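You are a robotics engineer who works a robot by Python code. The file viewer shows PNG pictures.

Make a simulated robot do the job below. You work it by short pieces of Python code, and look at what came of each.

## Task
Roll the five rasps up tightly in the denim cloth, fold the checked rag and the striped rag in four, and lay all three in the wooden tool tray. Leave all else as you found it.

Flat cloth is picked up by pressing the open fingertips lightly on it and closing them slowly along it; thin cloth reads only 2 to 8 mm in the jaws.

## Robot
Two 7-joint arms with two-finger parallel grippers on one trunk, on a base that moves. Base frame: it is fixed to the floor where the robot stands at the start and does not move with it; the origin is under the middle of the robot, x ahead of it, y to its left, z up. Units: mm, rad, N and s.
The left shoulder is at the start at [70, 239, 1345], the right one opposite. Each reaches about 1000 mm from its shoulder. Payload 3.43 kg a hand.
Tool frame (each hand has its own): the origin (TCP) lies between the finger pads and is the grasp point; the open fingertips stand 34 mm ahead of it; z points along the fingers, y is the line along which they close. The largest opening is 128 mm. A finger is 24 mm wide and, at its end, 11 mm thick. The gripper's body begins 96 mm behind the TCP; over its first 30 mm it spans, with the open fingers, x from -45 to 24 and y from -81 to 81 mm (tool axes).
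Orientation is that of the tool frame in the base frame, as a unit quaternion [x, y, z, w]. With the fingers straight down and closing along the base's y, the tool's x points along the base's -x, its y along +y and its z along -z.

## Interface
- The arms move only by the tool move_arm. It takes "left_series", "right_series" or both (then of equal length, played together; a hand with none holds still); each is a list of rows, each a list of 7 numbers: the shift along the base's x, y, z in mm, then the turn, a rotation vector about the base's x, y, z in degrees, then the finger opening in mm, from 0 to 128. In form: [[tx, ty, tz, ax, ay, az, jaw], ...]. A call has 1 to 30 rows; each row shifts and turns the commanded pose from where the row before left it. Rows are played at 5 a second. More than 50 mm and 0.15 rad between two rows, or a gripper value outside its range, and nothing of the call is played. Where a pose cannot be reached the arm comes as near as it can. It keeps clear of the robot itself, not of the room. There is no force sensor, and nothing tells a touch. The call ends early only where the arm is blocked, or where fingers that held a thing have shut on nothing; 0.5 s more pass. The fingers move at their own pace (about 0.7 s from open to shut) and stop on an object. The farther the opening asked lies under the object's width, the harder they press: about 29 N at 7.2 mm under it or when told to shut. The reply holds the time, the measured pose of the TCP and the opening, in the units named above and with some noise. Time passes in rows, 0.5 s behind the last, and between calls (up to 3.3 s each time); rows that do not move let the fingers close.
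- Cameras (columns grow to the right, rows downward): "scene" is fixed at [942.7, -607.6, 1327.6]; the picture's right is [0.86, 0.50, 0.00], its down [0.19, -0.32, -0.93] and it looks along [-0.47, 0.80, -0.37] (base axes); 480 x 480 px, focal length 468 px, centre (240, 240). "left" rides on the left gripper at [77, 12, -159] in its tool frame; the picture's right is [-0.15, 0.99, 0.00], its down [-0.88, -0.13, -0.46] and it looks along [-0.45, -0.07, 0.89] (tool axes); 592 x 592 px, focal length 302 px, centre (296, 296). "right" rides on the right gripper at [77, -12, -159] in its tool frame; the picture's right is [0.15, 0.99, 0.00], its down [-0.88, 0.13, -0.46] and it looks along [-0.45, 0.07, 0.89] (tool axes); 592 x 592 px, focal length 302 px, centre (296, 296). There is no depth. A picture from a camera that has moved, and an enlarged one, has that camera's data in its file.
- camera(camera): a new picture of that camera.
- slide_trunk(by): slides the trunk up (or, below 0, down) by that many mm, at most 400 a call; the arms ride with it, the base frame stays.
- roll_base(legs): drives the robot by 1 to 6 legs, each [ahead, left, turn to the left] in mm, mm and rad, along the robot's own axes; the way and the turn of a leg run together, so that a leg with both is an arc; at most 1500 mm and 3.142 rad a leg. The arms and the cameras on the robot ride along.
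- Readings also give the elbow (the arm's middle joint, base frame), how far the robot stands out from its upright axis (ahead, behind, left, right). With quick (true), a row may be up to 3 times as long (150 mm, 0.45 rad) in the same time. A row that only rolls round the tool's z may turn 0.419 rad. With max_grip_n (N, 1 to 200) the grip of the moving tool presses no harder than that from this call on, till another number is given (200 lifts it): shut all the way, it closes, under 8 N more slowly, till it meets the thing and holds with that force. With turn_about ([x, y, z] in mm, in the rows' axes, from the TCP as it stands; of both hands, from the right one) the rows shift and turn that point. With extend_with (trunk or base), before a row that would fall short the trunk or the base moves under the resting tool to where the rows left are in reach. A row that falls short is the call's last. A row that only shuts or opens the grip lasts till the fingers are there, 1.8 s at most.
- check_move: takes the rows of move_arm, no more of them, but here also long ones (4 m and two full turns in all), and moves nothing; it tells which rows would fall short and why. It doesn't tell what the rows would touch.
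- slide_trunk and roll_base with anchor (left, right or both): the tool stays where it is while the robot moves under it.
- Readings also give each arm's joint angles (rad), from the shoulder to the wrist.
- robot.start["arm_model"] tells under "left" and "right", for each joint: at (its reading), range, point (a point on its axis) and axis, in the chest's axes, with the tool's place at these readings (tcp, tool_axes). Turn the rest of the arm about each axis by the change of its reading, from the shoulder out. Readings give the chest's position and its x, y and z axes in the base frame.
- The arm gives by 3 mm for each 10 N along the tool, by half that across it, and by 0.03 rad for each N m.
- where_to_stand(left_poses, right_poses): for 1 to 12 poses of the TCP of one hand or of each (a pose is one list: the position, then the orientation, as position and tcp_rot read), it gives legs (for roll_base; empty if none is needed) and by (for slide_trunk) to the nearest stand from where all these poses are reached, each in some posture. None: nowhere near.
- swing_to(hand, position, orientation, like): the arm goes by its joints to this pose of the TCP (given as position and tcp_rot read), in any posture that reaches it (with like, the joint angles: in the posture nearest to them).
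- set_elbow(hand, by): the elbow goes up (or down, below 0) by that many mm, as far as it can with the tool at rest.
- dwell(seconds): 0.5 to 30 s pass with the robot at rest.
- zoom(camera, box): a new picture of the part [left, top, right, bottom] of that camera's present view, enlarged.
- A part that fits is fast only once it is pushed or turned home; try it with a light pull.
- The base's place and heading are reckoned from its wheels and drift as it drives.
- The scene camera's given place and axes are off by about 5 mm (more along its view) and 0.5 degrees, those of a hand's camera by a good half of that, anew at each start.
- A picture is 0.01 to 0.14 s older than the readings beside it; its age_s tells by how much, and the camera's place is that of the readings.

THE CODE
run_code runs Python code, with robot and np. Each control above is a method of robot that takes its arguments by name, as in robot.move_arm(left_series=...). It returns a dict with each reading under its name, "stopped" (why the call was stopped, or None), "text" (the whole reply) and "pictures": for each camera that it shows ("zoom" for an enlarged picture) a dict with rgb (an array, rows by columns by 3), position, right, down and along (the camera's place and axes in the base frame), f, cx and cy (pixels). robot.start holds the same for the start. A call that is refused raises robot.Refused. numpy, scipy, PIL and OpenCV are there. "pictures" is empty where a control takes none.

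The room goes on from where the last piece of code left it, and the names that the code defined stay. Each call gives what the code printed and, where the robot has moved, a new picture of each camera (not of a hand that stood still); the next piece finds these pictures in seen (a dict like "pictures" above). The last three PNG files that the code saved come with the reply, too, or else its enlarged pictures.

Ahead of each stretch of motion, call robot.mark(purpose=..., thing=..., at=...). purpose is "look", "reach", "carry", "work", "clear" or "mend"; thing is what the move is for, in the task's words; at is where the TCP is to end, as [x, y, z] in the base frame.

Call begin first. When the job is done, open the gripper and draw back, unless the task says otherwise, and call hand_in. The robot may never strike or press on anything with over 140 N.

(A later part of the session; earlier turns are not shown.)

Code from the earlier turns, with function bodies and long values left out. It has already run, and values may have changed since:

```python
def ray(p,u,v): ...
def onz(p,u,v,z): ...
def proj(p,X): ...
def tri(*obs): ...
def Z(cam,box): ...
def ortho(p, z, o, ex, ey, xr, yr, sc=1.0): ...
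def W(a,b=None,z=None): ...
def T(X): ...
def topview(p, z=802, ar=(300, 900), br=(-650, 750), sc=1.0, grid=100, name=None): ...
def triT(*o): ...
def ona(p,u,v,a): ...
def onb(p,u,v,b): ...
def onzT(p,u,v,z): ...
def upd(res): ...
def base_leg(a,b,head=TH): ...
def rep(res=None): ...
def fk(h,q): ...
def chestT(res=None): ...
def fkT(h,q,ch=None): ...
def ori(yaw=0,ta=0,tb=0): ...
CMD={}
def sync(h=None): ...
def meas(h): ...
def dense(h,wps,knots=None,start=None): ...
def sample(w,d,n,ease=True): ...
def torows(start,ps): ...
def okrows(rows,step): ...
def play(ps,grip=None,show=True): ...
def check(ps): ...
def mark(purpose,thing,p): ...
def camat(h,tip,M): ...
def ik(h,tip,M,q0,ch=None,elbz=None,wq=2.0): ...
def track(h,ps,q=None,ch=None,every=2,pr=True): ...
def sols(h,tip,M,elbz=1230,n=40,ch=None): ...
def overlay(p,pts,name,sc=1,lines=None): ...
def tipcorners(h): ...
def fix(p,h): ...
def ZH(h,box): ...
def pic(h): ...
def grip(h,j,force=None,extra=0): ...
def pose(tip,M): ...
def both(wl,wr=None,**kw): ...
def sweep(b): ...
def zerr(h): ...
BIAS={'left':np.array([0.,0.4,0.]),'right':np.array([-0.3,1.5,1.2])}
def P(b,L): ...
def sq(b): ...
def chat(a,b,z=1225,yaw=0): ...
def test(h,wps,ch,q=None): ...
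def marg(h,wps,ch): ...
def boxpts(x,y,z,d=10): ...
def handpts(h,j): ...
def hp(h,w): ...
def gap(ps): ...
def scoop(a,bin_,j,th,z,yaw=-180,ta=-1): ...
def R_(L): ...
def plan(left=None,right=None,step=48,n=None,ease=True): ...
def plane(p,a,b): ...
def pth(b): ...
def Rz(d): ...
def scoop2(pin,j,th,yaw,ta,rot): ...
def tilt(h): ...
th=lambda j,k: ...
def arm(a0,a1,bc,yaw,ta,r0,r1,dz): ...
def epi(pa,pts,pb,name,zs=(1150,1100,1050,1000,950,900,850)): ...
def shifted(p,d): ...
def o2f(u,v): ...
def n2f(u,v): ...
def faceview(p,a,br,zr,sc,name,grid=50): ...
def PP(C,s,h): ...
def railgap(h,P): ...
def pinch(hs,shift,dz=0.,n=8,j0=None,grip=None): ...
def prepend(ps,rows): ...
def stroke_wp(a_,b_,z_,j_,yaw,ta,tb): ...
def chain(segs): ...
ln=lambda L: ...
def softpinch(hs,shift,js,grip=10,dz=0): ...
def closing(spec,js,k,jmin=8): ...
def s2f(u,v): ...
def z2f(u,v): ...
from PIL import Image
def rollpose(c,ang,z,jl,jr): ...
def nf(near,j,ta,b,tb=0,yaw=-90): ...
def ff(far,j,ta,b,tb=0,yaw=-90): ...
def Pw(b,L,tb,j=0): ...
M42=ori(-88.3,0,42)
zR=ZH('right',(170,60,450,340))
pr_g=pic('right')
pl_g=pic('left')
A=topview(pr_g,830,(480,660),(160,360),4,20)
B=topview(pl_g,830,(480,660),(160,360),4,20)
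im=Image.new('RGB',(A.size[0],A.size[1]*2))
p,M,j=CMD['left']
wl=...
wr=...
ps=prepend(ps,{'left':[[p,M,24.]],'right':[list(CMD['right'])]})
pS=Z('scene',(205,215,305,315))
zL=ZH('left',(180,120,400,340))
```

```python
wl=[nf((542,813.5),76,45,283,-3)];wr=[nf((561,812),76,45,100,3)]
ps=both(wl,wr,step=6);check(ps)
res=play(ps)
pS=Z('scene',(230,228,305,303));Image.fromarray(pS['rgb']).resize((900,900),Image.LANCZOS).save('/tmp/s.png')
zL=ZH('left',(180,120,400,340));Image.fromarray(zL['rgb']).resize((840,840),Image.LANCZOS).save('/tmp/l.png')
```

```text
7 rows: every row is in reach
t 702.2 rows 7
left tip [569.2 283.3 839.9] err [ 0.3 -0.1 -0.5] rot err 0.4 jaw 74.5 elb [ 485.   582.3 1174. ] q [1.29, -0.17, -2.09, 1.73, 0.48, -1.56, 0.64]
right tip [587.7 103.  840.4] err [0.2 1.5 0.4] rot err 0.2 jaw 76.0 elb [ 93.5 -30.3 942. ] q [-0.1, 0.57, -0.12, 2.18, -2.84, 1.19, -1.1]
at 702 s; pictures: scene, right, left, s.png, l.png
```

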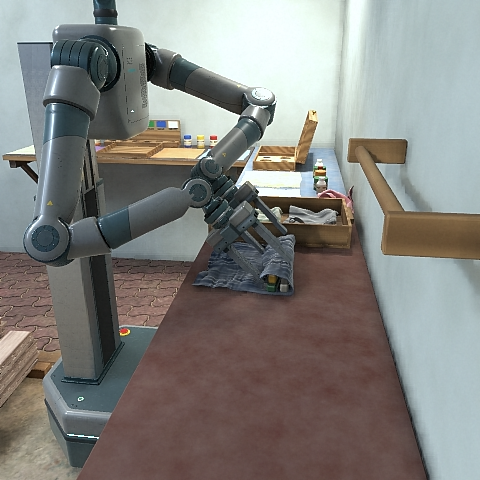

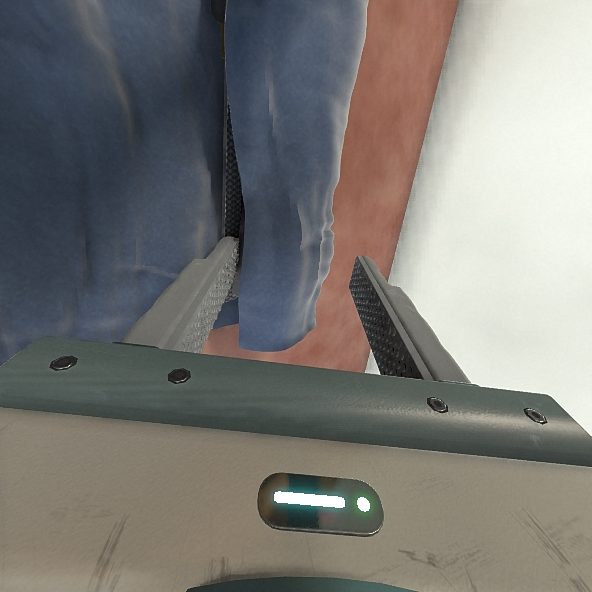

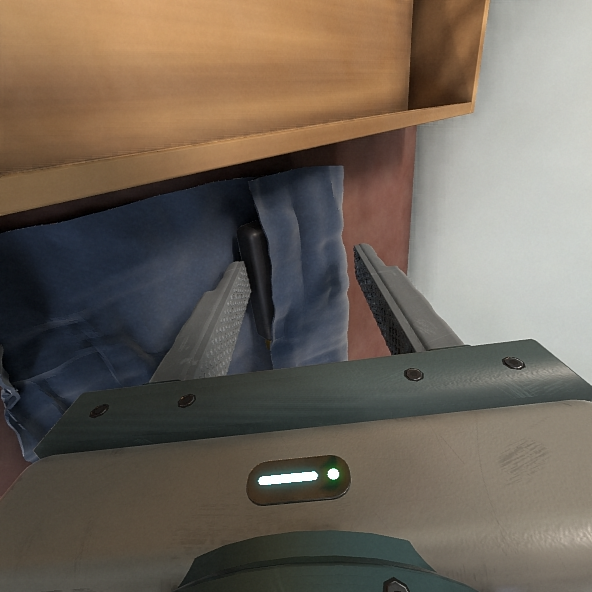

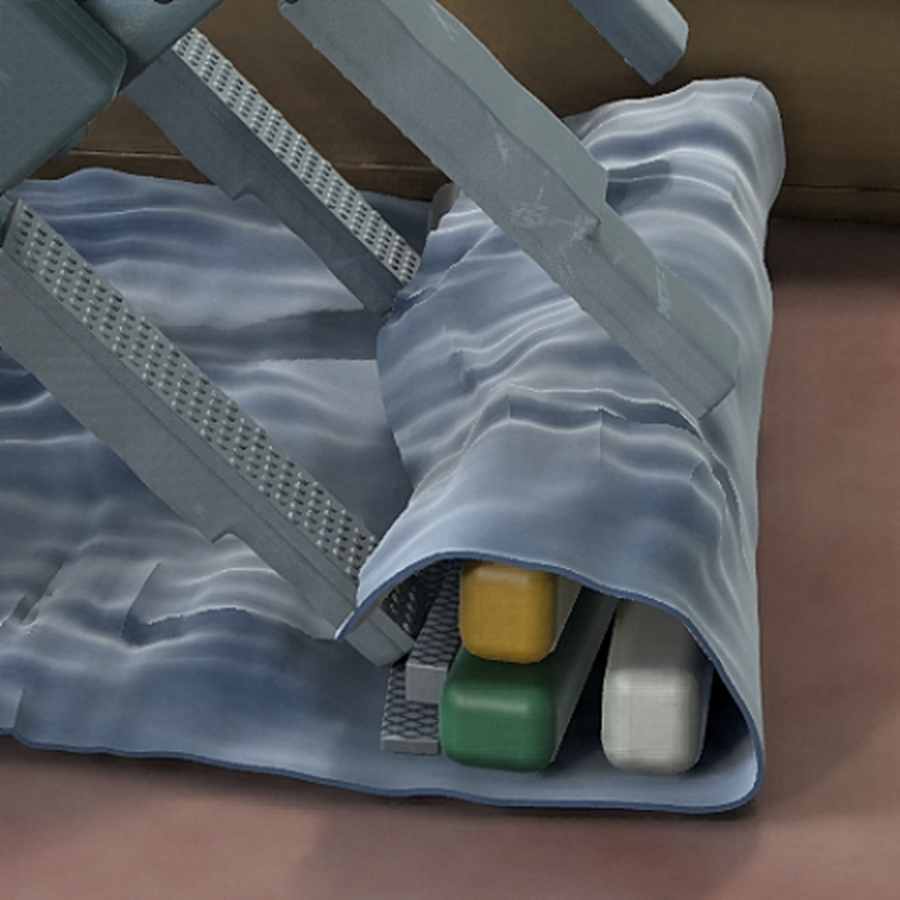

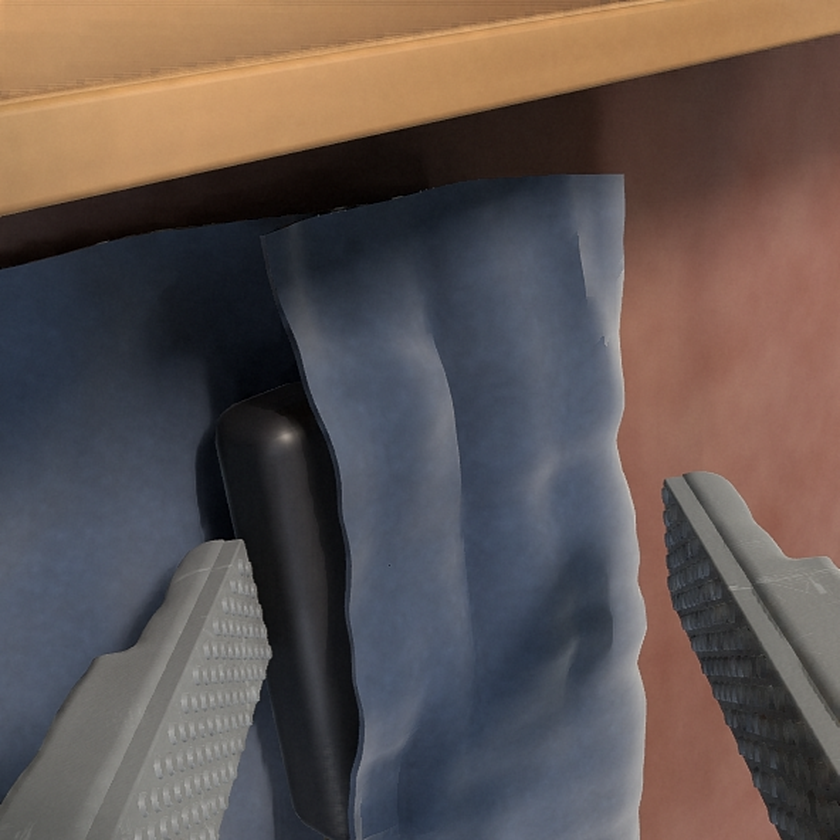

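```python
mark('mend','denim cloth: take the inner edge',(555,336,820))
wl=[nf((530,300*0+814),72,45,292,-3),nf((527,814),66,45,330,-2),nf((534,814),62,45,337,-2)]
wr=[nf((560,820),70,46,100,3),nf((559,831),56,47,100,3),nf((557,841),40,48,100,3)]
ps=both(wl,wr,step=12);print(gap(ps));check(ps)
P_=hp('left',ps['left'][-1]);m=P_[:,1]>358;print('lowest z over tray',P_[m,2].min())
res=play(ps)
pS=Z('scene',(230,228,305,303));Image.fromarray(pS['rgb']).resize((900,900),Image.LANCZOS).save('/tmp/s.png')
zL=ZH('left',(200,170,380,350));Image.fromarray(zL['rgb']).resize((840,840),Image.LANCZOS).save('/tmp/l.png')
zR=ZH('right',(200,170,380,350));Image.fromarray(zR['rgb']).resize((840,840),Image.LANCZOS).save('/tmp/r.png')
```

```text
[37, 41, 48, 58, 68, 78, 83, 86]
8 rows: every row is in reach
lowest z over tray 880.2401892763312
t 704.2 rows 8
left tip [556.6 337.  836.1] err [ 0.7 -0.4  0.1] rot err 0.4 jaw 63.5 elb [ 493.6  621.  1176. ] q [1.3, -0.08, -2.14, 1.87, 0.45, -1.6, 0.68]
right tip [570.9 102.6 856.8] err [ 0.8  1.1 -0.3] rot err 0.2 jaw 39.9 elb [ 62.4  -1.1 928. ] q [-0.18, 0.49, -0.01, 2.25, -2.86, 1.18, -1.2]
at 704 s; pictures: scene, right, left, s.png, l.png, r.png
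```

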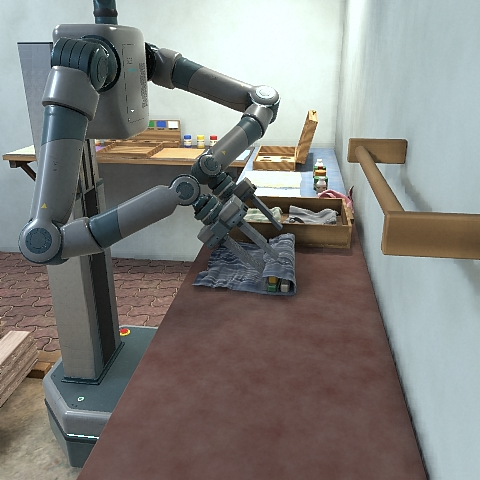

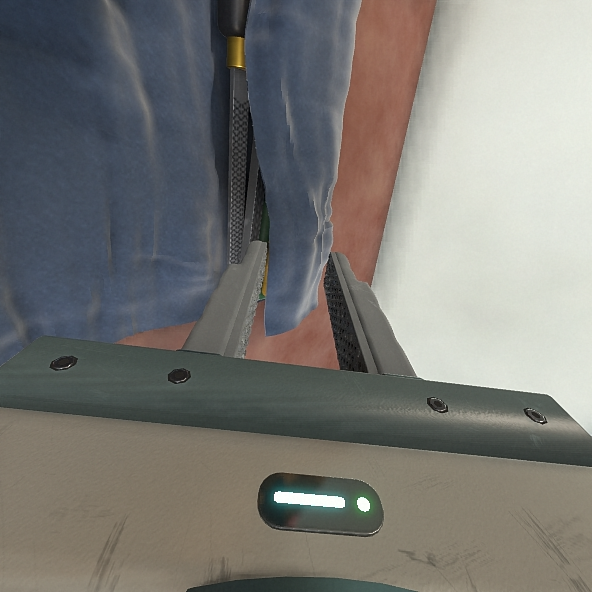

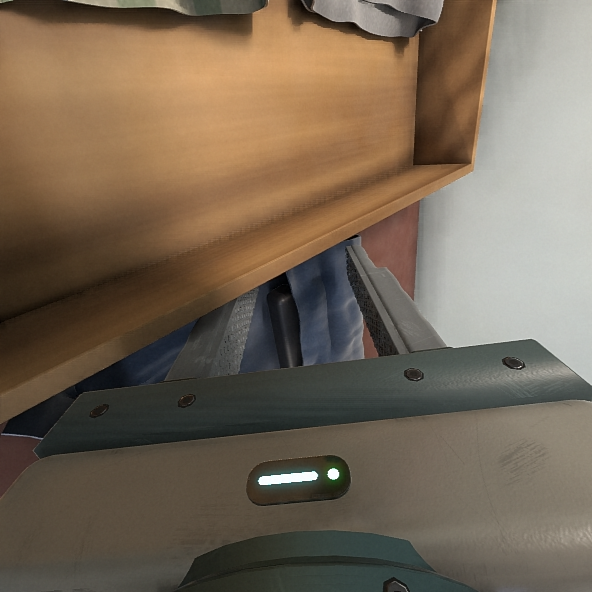

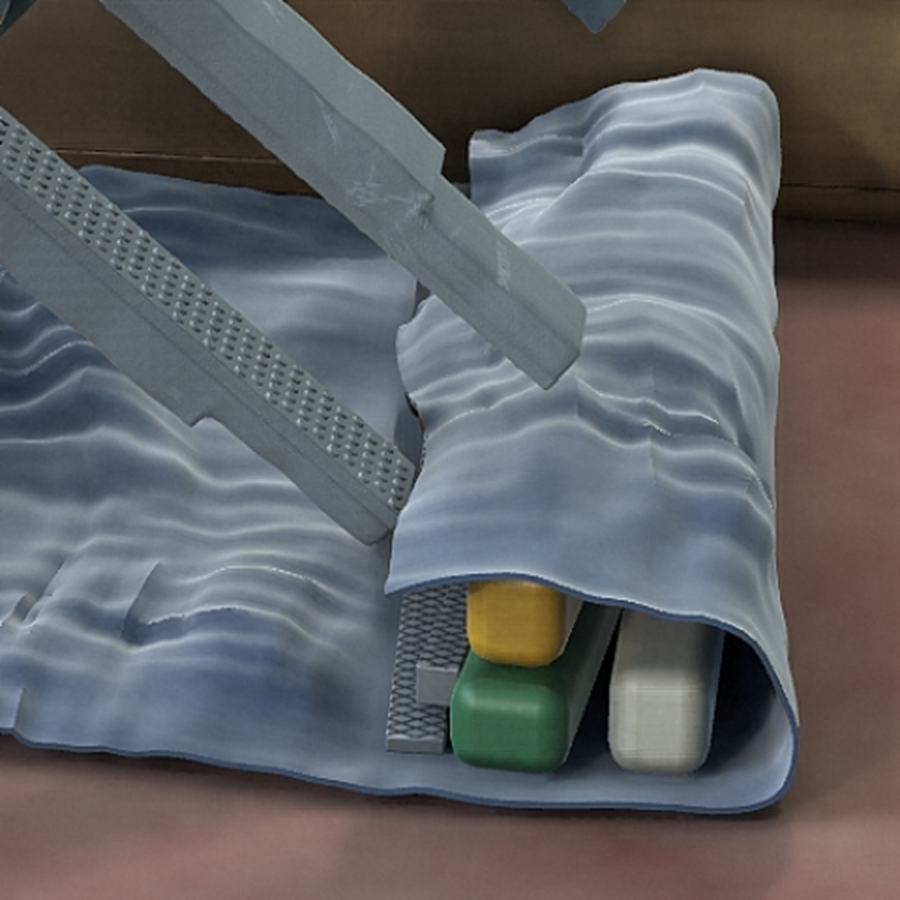

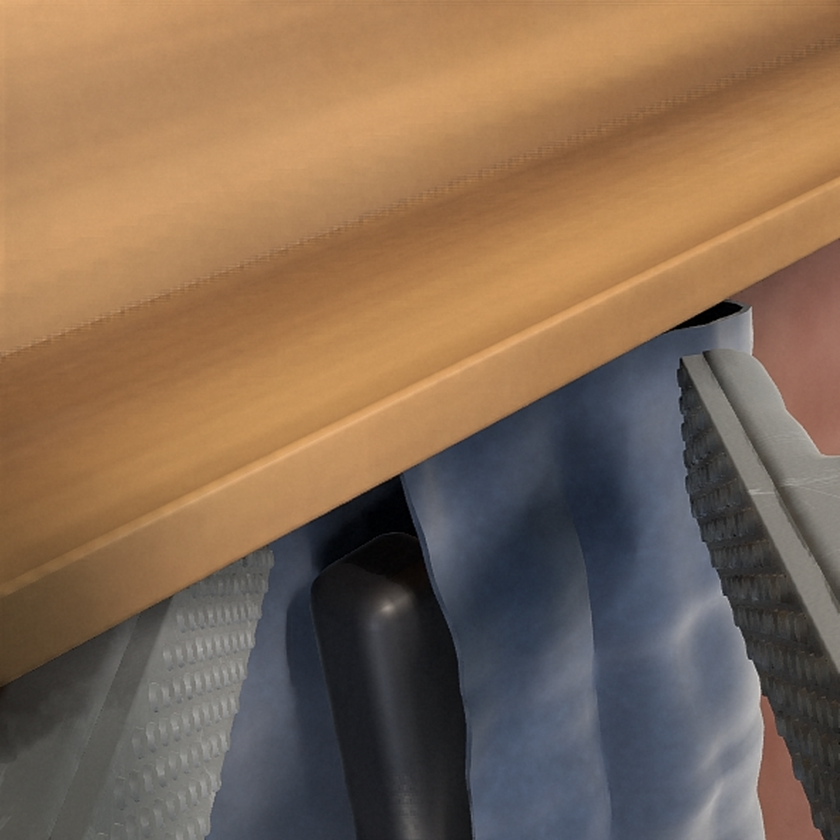

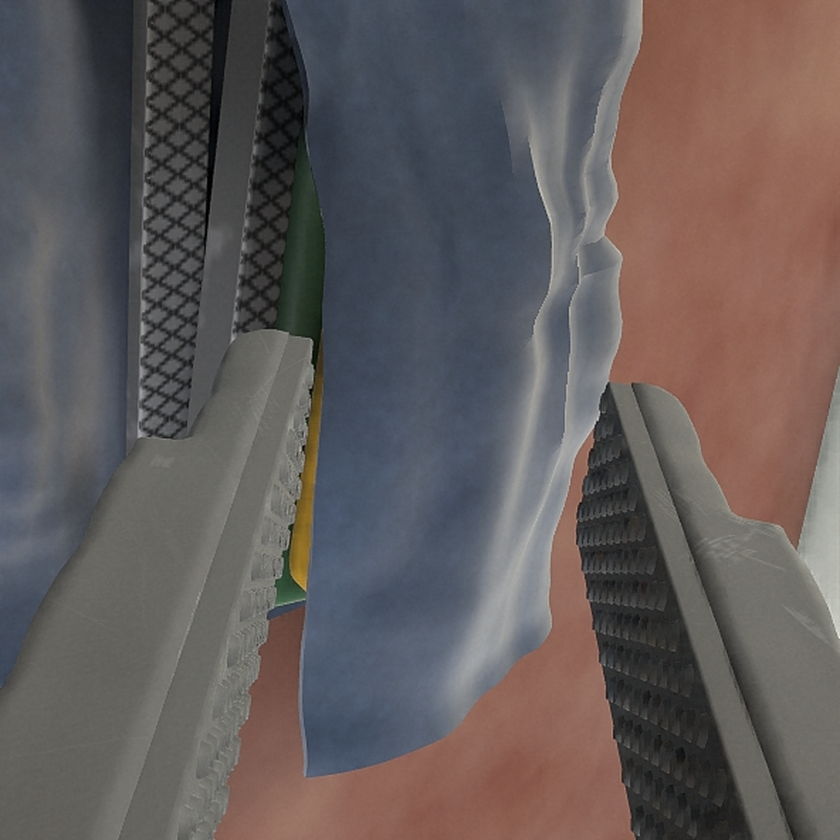

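```python
wl=[nf((546,813.5),62,45,337.5,-2),nf((556,813.5),62,45,337.5,-2)]
wr=[ff((586,862),34,26,100,3),ff((584,847.5),31,18,100,3)]
ps=both(wl,wr,step=12);print(gap(ps));check(ps)
res=play(ps)
pS=Z('scene',(230,228,305,303));Image.fromarray(pS['rgb']).resize((900,900),Image.LANCZOS).save('/tmp/s.png')
zL=ZH('left',(200,170,380,350));Image.fromarray(zL['rgb']).resize((840,840),Image.LANCZOS).save('/tmp/l.png')
zR=ZH('right',(200,170,380,350));Image.fromarray(zR['rgb']).resize((840,840),Image.LANCZOS).save('/tmp/r.png')
```

```text
[86, 87, 89, 94, 96, 96]
6 rows: every row is in reach
t 706.0 rows 6
left tip [578.8 338.1 834.4] err [ 0.9  0.2 -1. ] rot err 0.4 jaw 63.5 elb [ 495.9  626.6 1181. ] q [1.31, -0.07, -2.13, 1.82, 0.45, -1.55, 0.65]
right tip [569.6 102.7 844.4] err [0.7 1.2 0.5] rot err 0.3 jaw 31.9 elb [203.  -50.9 974. ] q [0.22, 0.65, -0.23, 2.08, -2.5, 1.73, -1.06]
at 706 s; pictures: scene, right, left, s.png, l.png, r.png
```

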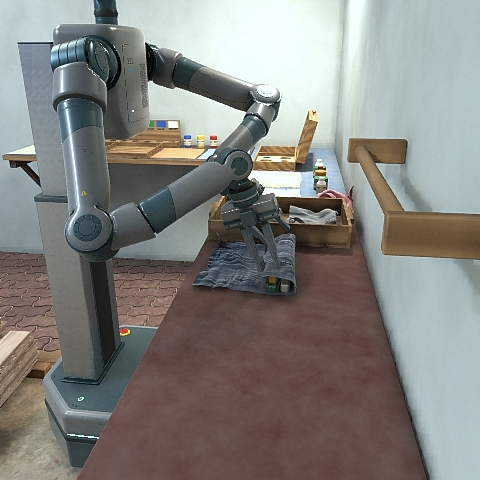

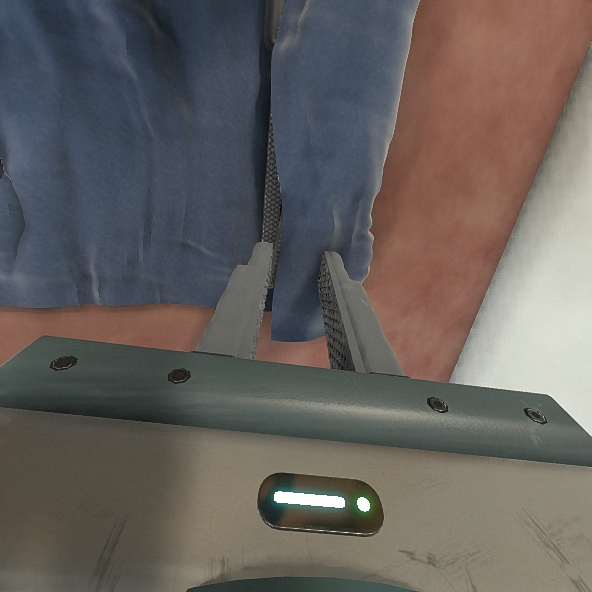

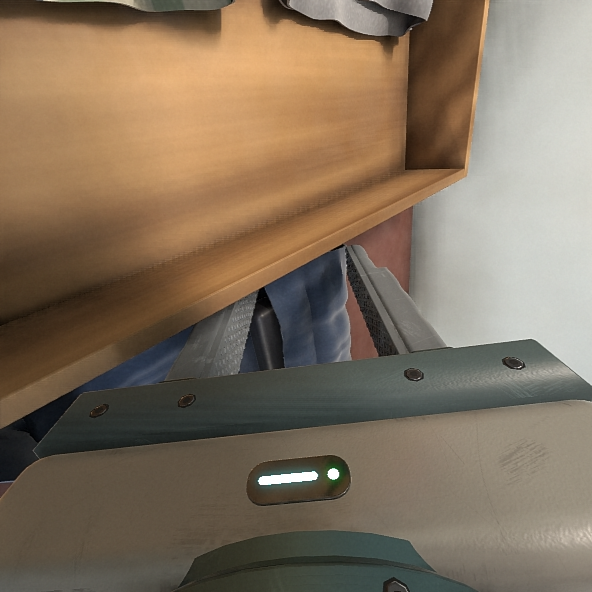

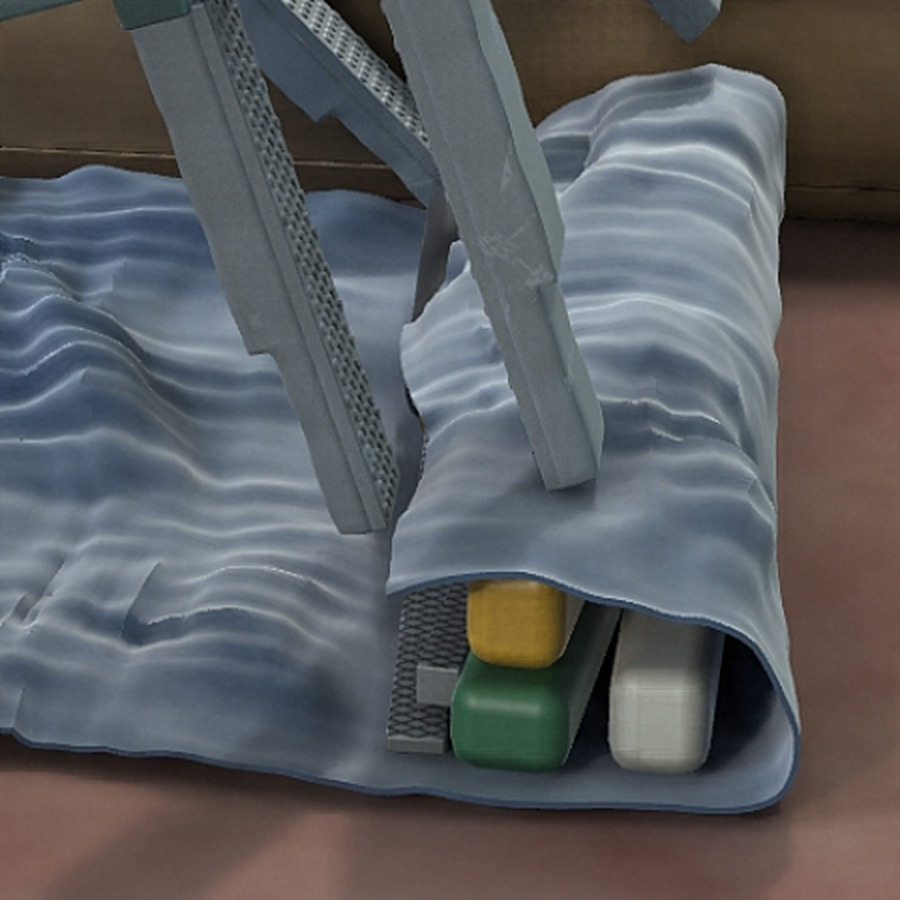

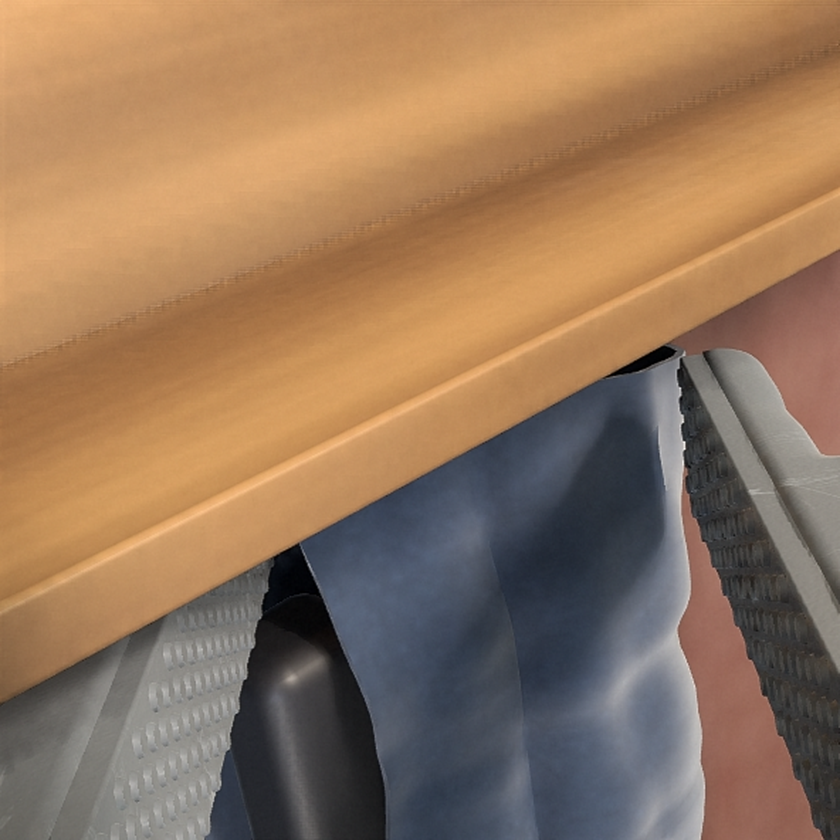

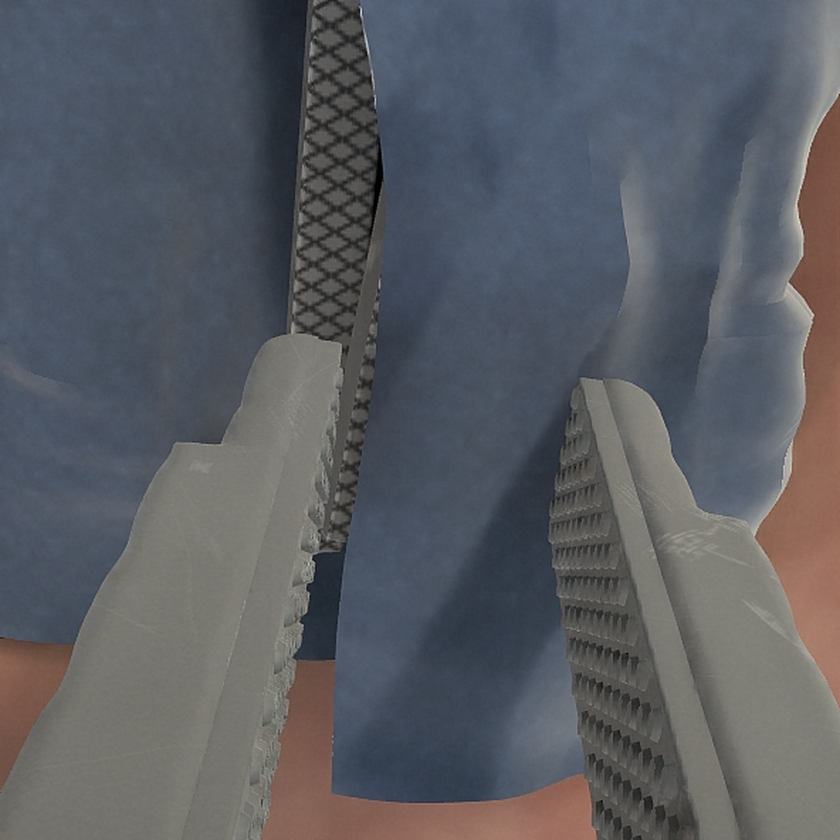

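```python
L_=[];R_=[]
for (j,far,ta,jl) in [(31,(584,845),18,54),(26,(579,845),18,46),(21,(574,845),20,38),(16,(569,845),24,29),(11,(564,844),28,20),(6,(560,842.5),30,11),(0,(557,841),30,4),(0,(557,841),30,0),(0,(557,841),30,0)]:
    p,M,_=ff(far,j,ta,100,3);R_.append([p+BIAS['right'],M,float(j)])
    p,M,_=nf((556,814.5),jl,45,337.5,-2);L_.append([p+BIAS['left'],M,float(jl)])
res=play({'left':L_,'right':R_})
pS=Z('scene',(230,228,305,303));Image.fromarray(pS['rgb']).resize((900,900),Image.LANCZOS).save('/tmp/s.png')
zL=ZH('left',(200,170,380,350));Image.fromarray(zL['rgb']).resize((840,840),Image.LANCZOS).save('/tmp/l.png')
zR=ZH('right',(200,170,380,350));Image.fromarray(zR['rgb']).resize((840,840),Image.LANCZOS).save('/tmp/r.png')
```

```text
t 708.1 rows 9
left tip [558.8 337.9 818.1] err [2.8 0.  3.6] rot err 2.9 jaw 1.5 elb [ 491.4  626.2 1169. ] q [1.28, -0.07, -2.13, 1.83, 0.47, -1.54, 0.65]
right tip [558.  102.8 841.8] err [ 1.3  1.3 -0.4] rot err 0.3 jaw 3.0 elb [142.5 -76.6 980. ] q [0.04, 0.72, -0.23, 2.21, -2.63, 1.47, -0.98]
at 708 s; pictures: scene, right, left, s.png, l.png, r.png
```

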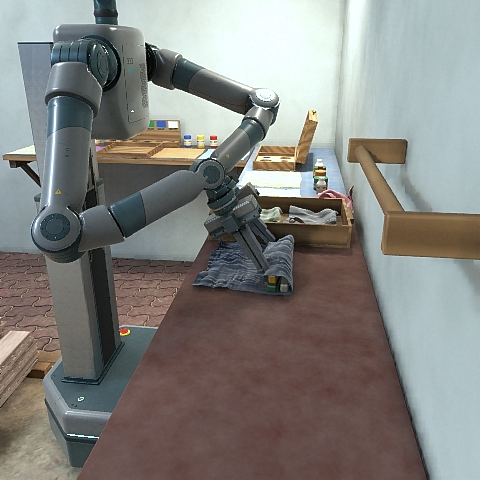

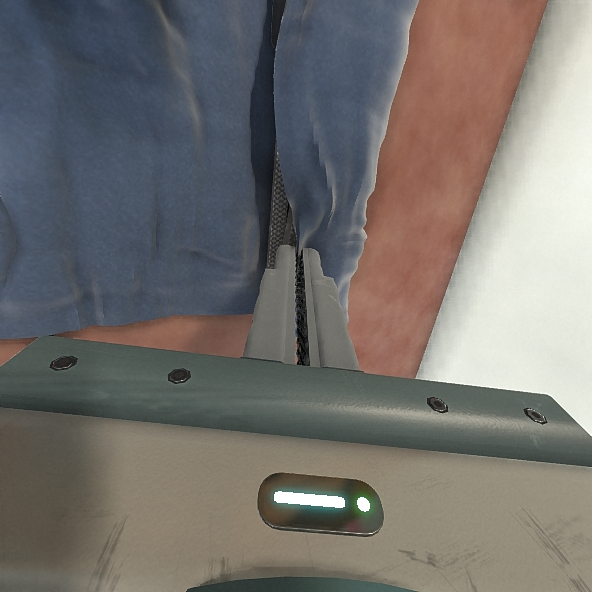

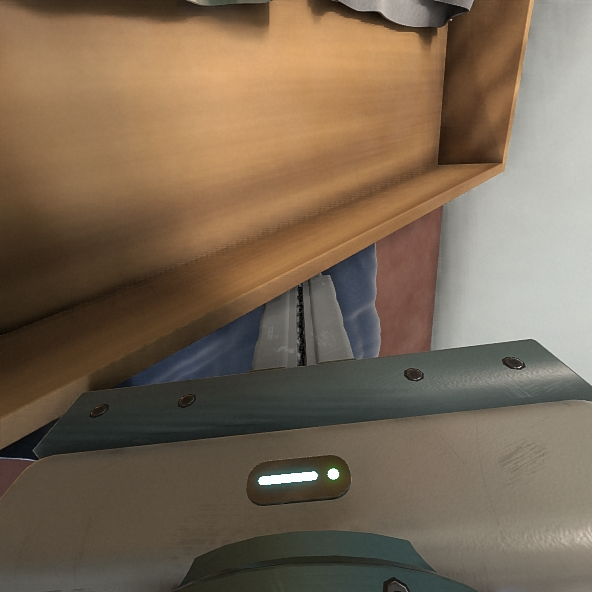

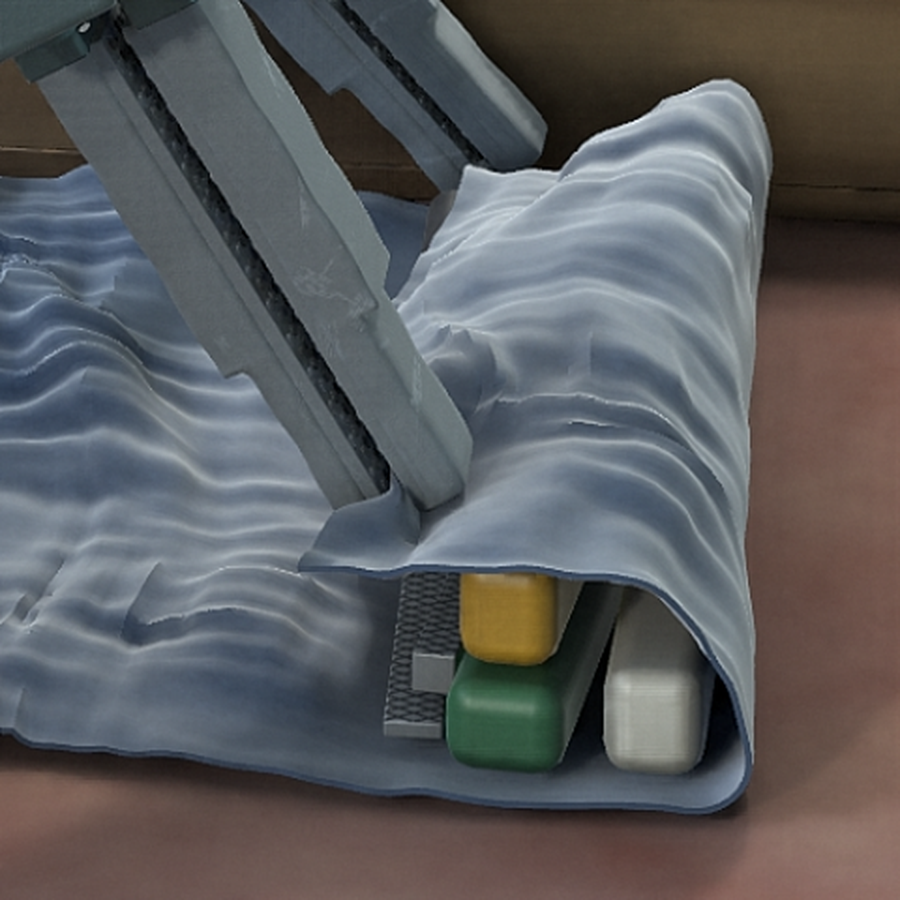

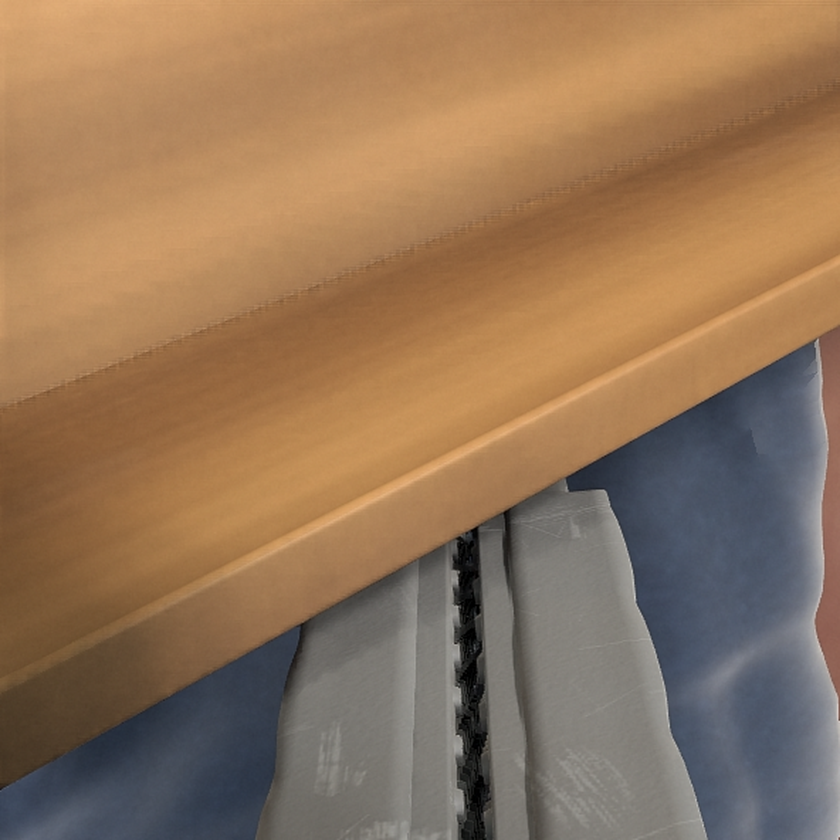

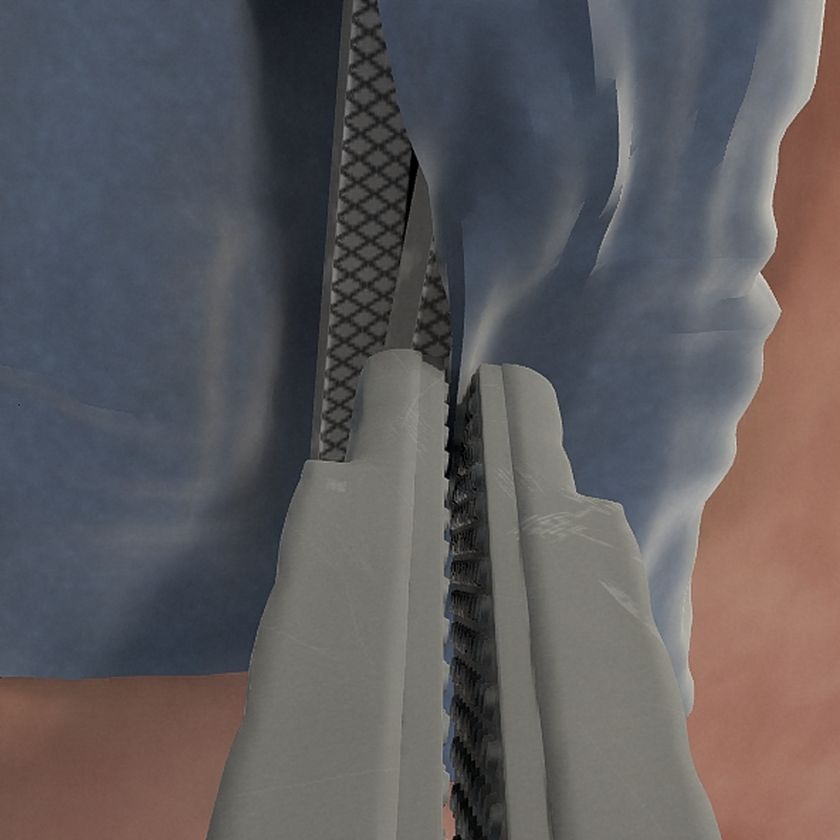

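```python
mark('mend','denim cloth: pull the inner turn taut',(536,336,815))
wl=[((550,336.5,816),ori(-90,32,-2),0),((538,336,815),ori(-90,27,-2),0)]
wr=[((553,100,838),ori(-90,31,3),0),((549,100,834),ori(-90,32,3),0)]
ps=both(wl,wr,step=8)
def traygap(ps):
    o=[]
    for r_ in ps['left']:
        P_=hp('left',r_);m=P_[:,1]>356;o.append(round(float(P_[m,2].min()-867)) if m.any() else 99)
    return o
print(traygap(ps))
res=play(ps)
pS=Z('scene',(230,228,305,303));Image.fromarray(pS['rgb']).resize((900,900),Image.LANCZOS).save('/tmp/s.png')
zL=ZH('left',(200,170,400,370));Image.fromarray(zL['rgb']).resize((840,840),Image.LANCZOS).save('/tmp/l.png')
```

```text
[0, 14, 27, 33]
t 709.3 rows 4
left tip [538.8 335.9 815.5] err [ 0.8 -0.5  0.5] rot err 0.3 jaw 1.5 elb [ 498.9  646.9 1187. ] q [1.32, -0.02, -2.03, 1.82, 0.73, -1.39, 0.51]
right tip [549.6 103.2 835.8] err [0.9 1.7 0.6] rot err 0.1 jaw 3.0 elb [123.2 -76.2 978. ] q [-0.02, 0.72, -0.22, 2.22, -2.68, 1.41, -0.97]
at 709 s; pictures: scene, right, left, s.png, l.png
```

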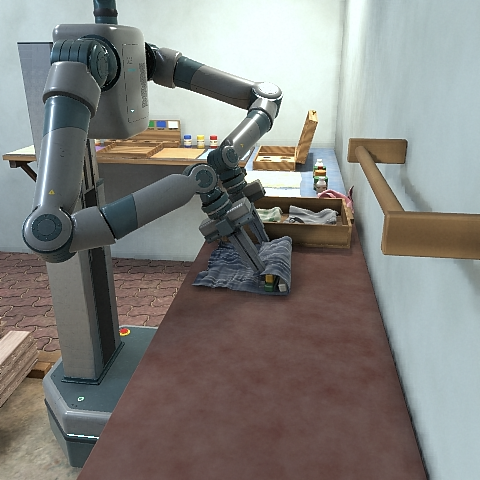

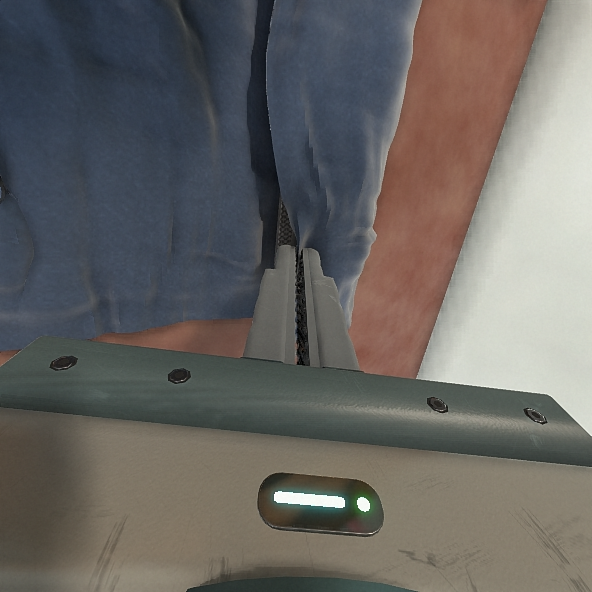

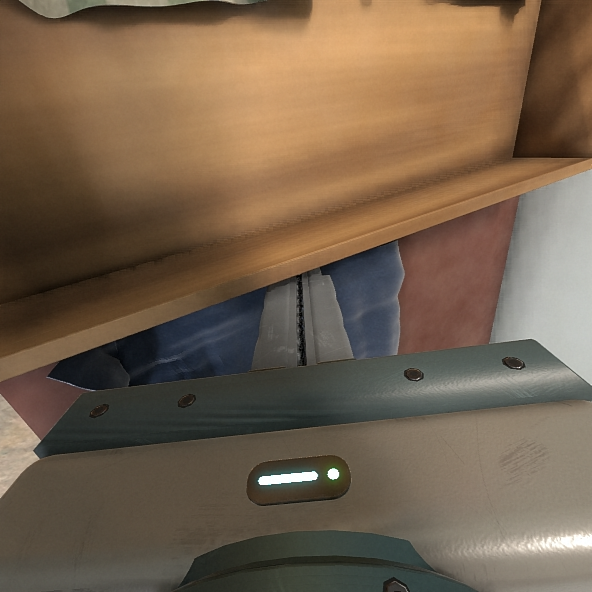

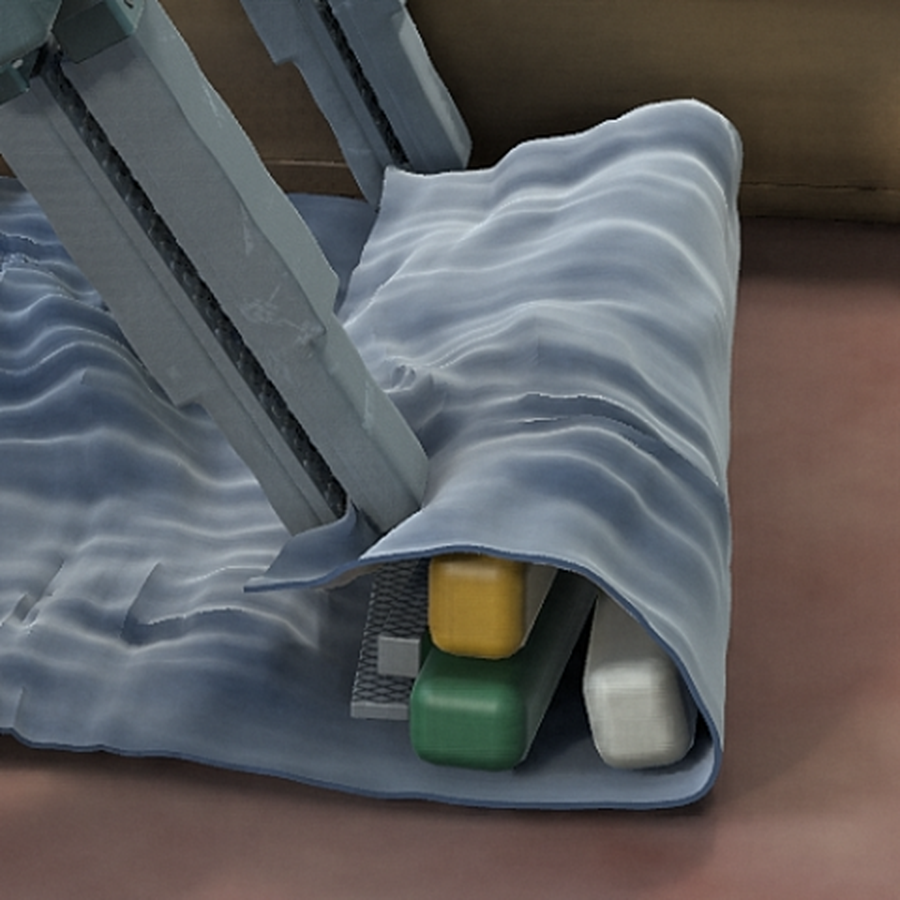

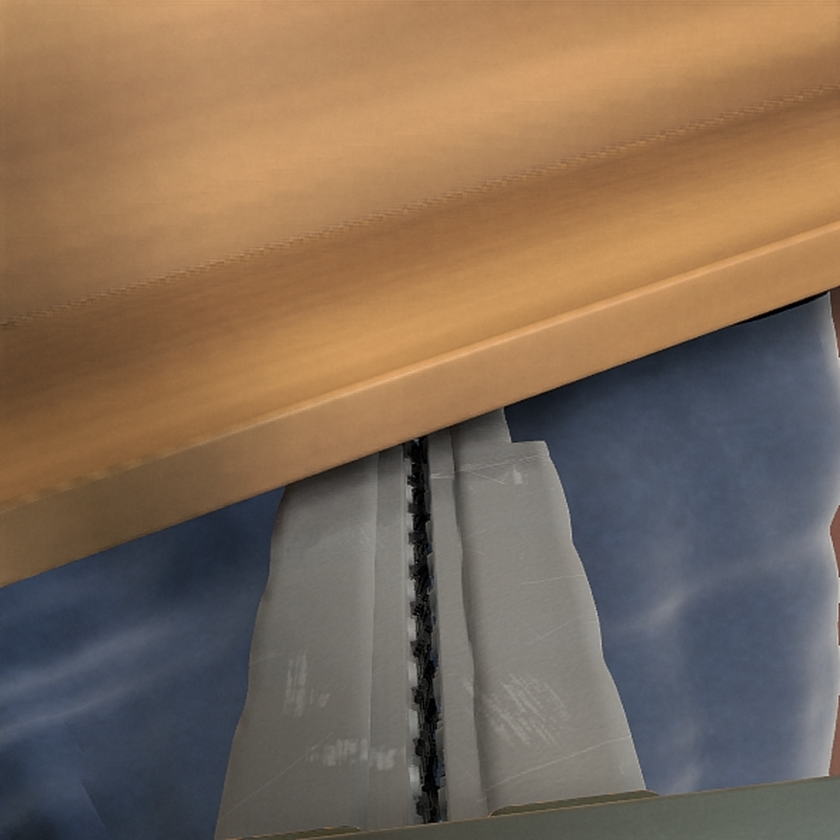

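```python
mark('mend','denim cloth: tuck the inner edge down',(530,290,812))
wl=[((534,336,813),ori(-90,22,-2),0),((531,336,811),ori(-90,15,-2),0)]
wr=[((543,100,826),ori(-90,24,3),0),((538,100,819),ori(-90,15,3),0)]
play(both(wl,wr,step=10),show=False)
L_=[];R_=[]
for fl_,fr_,j in [((531,811),(538,819),14),((531,810),(535,812),18),((530,809),(533,809),18)]:
    p,M,_=ff(fl_,j,11,336,-2);L_.append([p+BIAS['left'],M,float(j)])
    p,M,_=ff(fr_,j,11,100,3);R_.append([p+BIAS['right'],M,float(j)])
play({'left':L_,'right':R_},show=False)
wl=[ff((521,816),18,8,333,-3),ff((516,838),22,4,315,-3),ff((522,846),26,0,285,-3)]
wr=[ff((524,811),18,10,100,3),ff((514,826),22,6,100,3),ff((505,850),26,0,100,3)]
ps=both(wl,wr,step=18);print(gap(ps),traygap(ps));check(ps)
res=play(ps)
pS=Z('scene',(222,228,302,308));Image.fromarray(pS['rgb']).resize((900,900),Image.LANCZOS).save('/tmp/s.png')
pl_h=pic('left');pr_h=pic('right')
A=topview(pl_h,815,(360,640),(170,370),3,20);B=topview(pr_h,815,(360,640),(20,220),3,20)
im=Image.new('RGB',(A.size[0]*2,A.size[1]));im.paste(A,(0,0));im.paste(B,(A.size[0],0));im.save('/tmp/f.png')
print(T(pl_h['position']),T(pr_h['position']))
```

```text
[91, 91, 85, 73, 60, 50, 44] [58, 65, 80, 135, 142, 145, 145]
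7 rows: every row is in reach
t 713.7 rows 7
left tip [510.2 285.6 845.8] err [ 1.2  0.2 -0.2] rot err 0.4 jaw 27.0 elb [ 502.4  629.3 1205. ] q [1.35, -0.05, -1.83, 1.56, 1.34, -1.27, 0.08]
right tip [493.  102.5 851.2] err [1.3 1.  0. ] rot err 0.2 jaw 25.1 elb [ 229.  -108.3 1038. ] q [0.35, 0.84, -0.46, 2.09, -2.14, 1.84, -0.82]
[ 519.8  376.2 1036. ] [ 482.3  166.  1048.9]
at 714 s; pictures: scene, right, left, s.png, f.png
```

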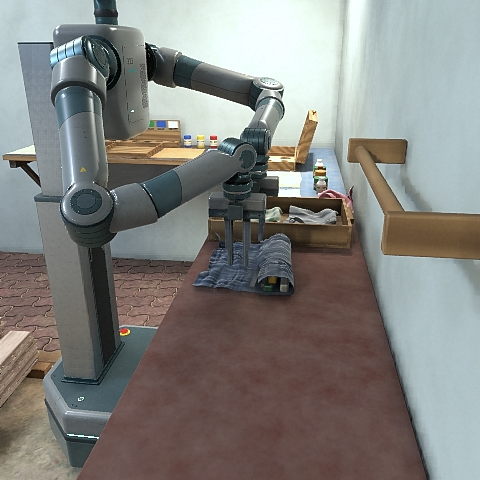

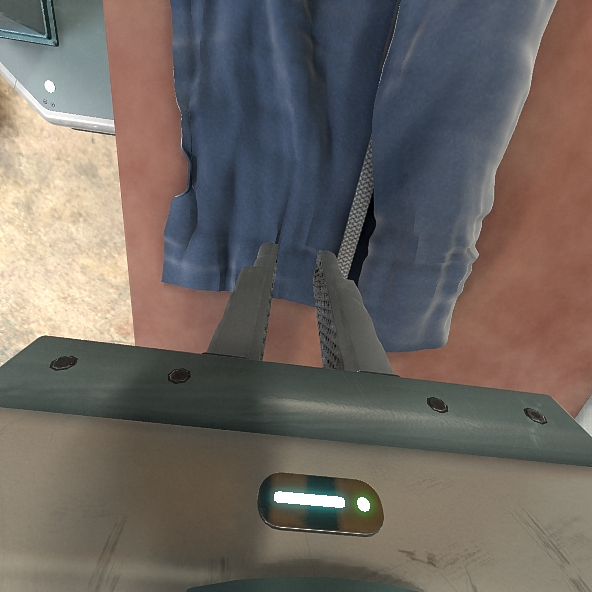

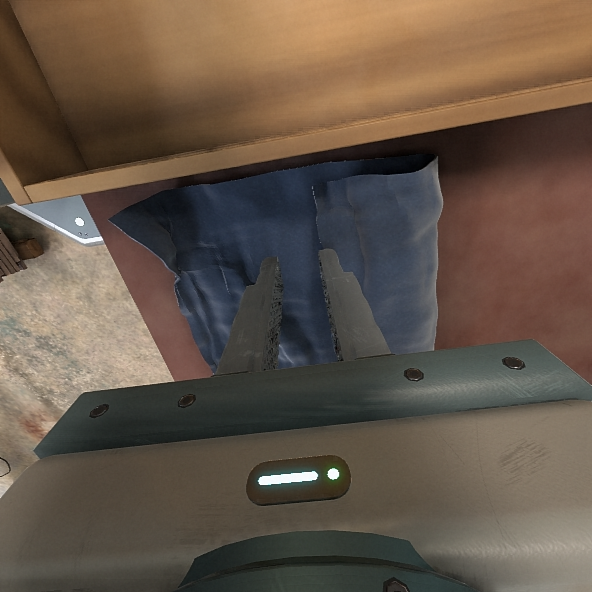

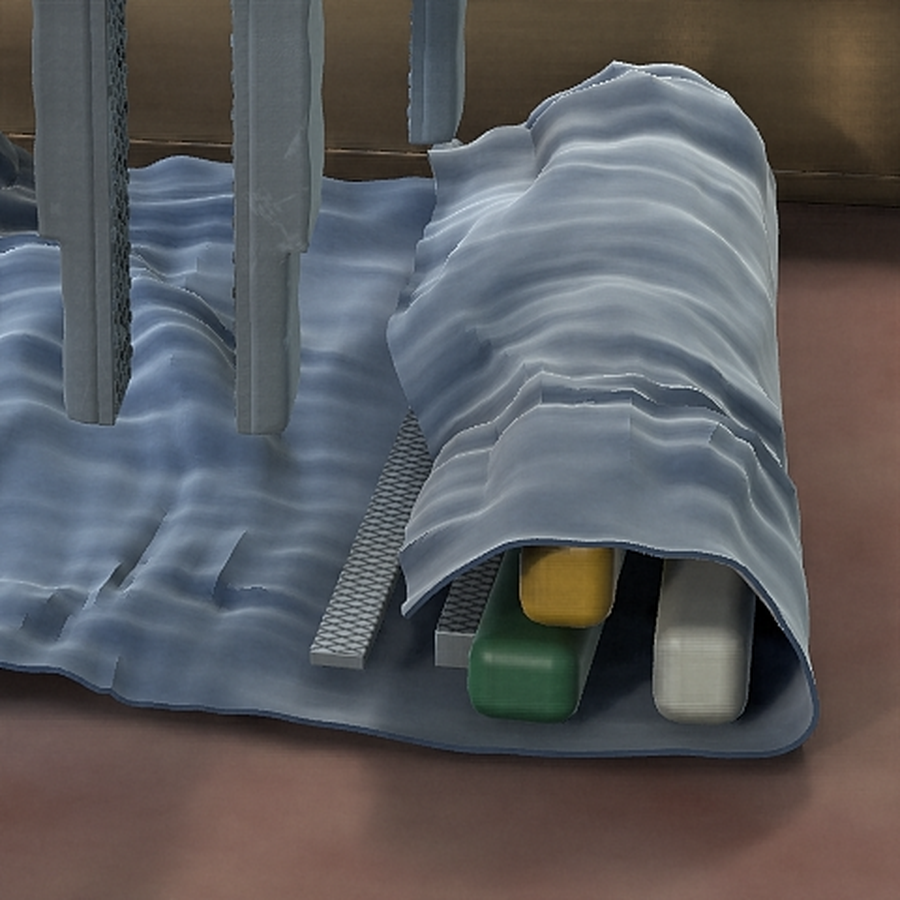

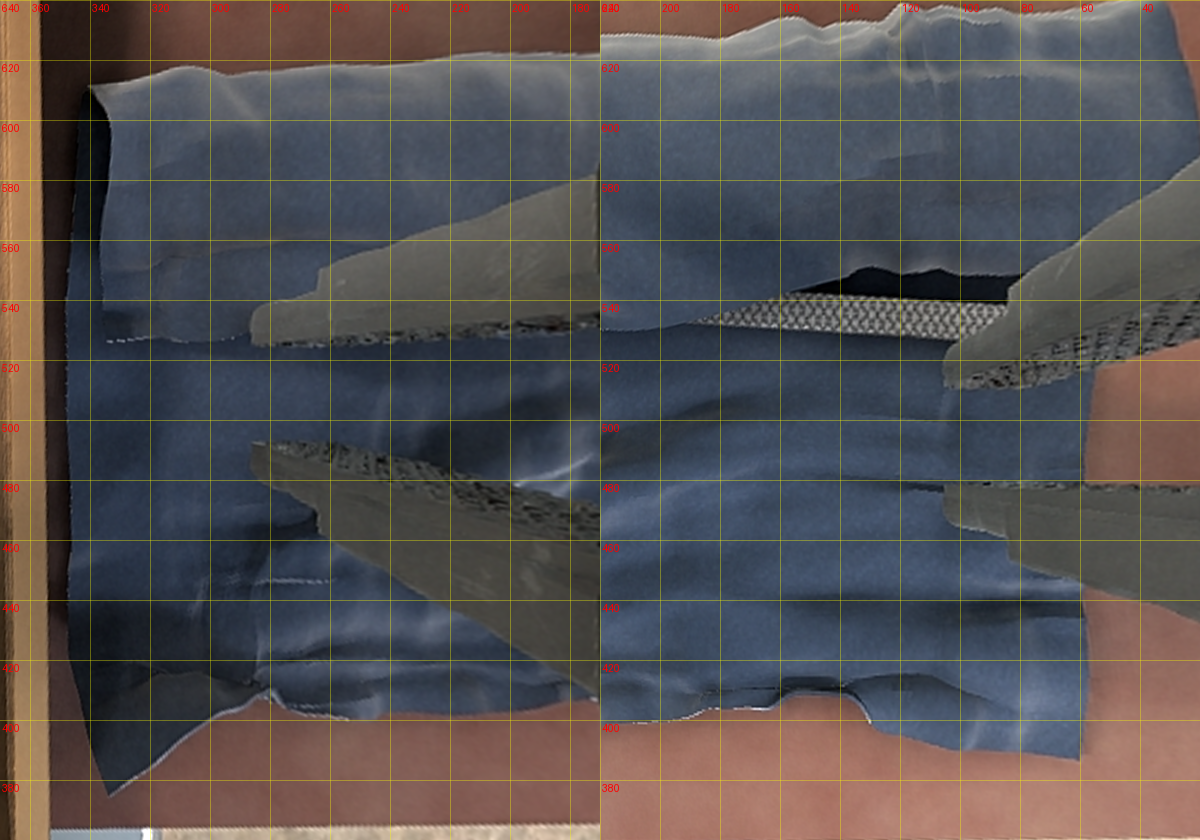

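```python
mark('mend','rasps: push them together with the cloth pinned',(500,185,803))
wl=[((503,240,848),ori(-90,2,-1),32),nf((478,836),34,3,186,0)]
wr=[((450,88,862),ori(-90,-2,3),28),((412,84,862),ori(-90,-6,4),30)]
ps=both(wl,wr,step=26);print(gap(ps));check(ps)
if min(gap(ps))>=22: res=play(ps)
pl_i=pic('left');pr_i=pic('right')
topview(pl_i,810,(440,640),(100,300),4.5,20,'/tmp/l.png');print(T(pl_i['position']))
```

```text
[36, 23, 7, 1, 0, 3]
6 rows: every row is in reach
[ 519.8  376.2 1036. ]
at 714 s; pictures: scene, l.png
```

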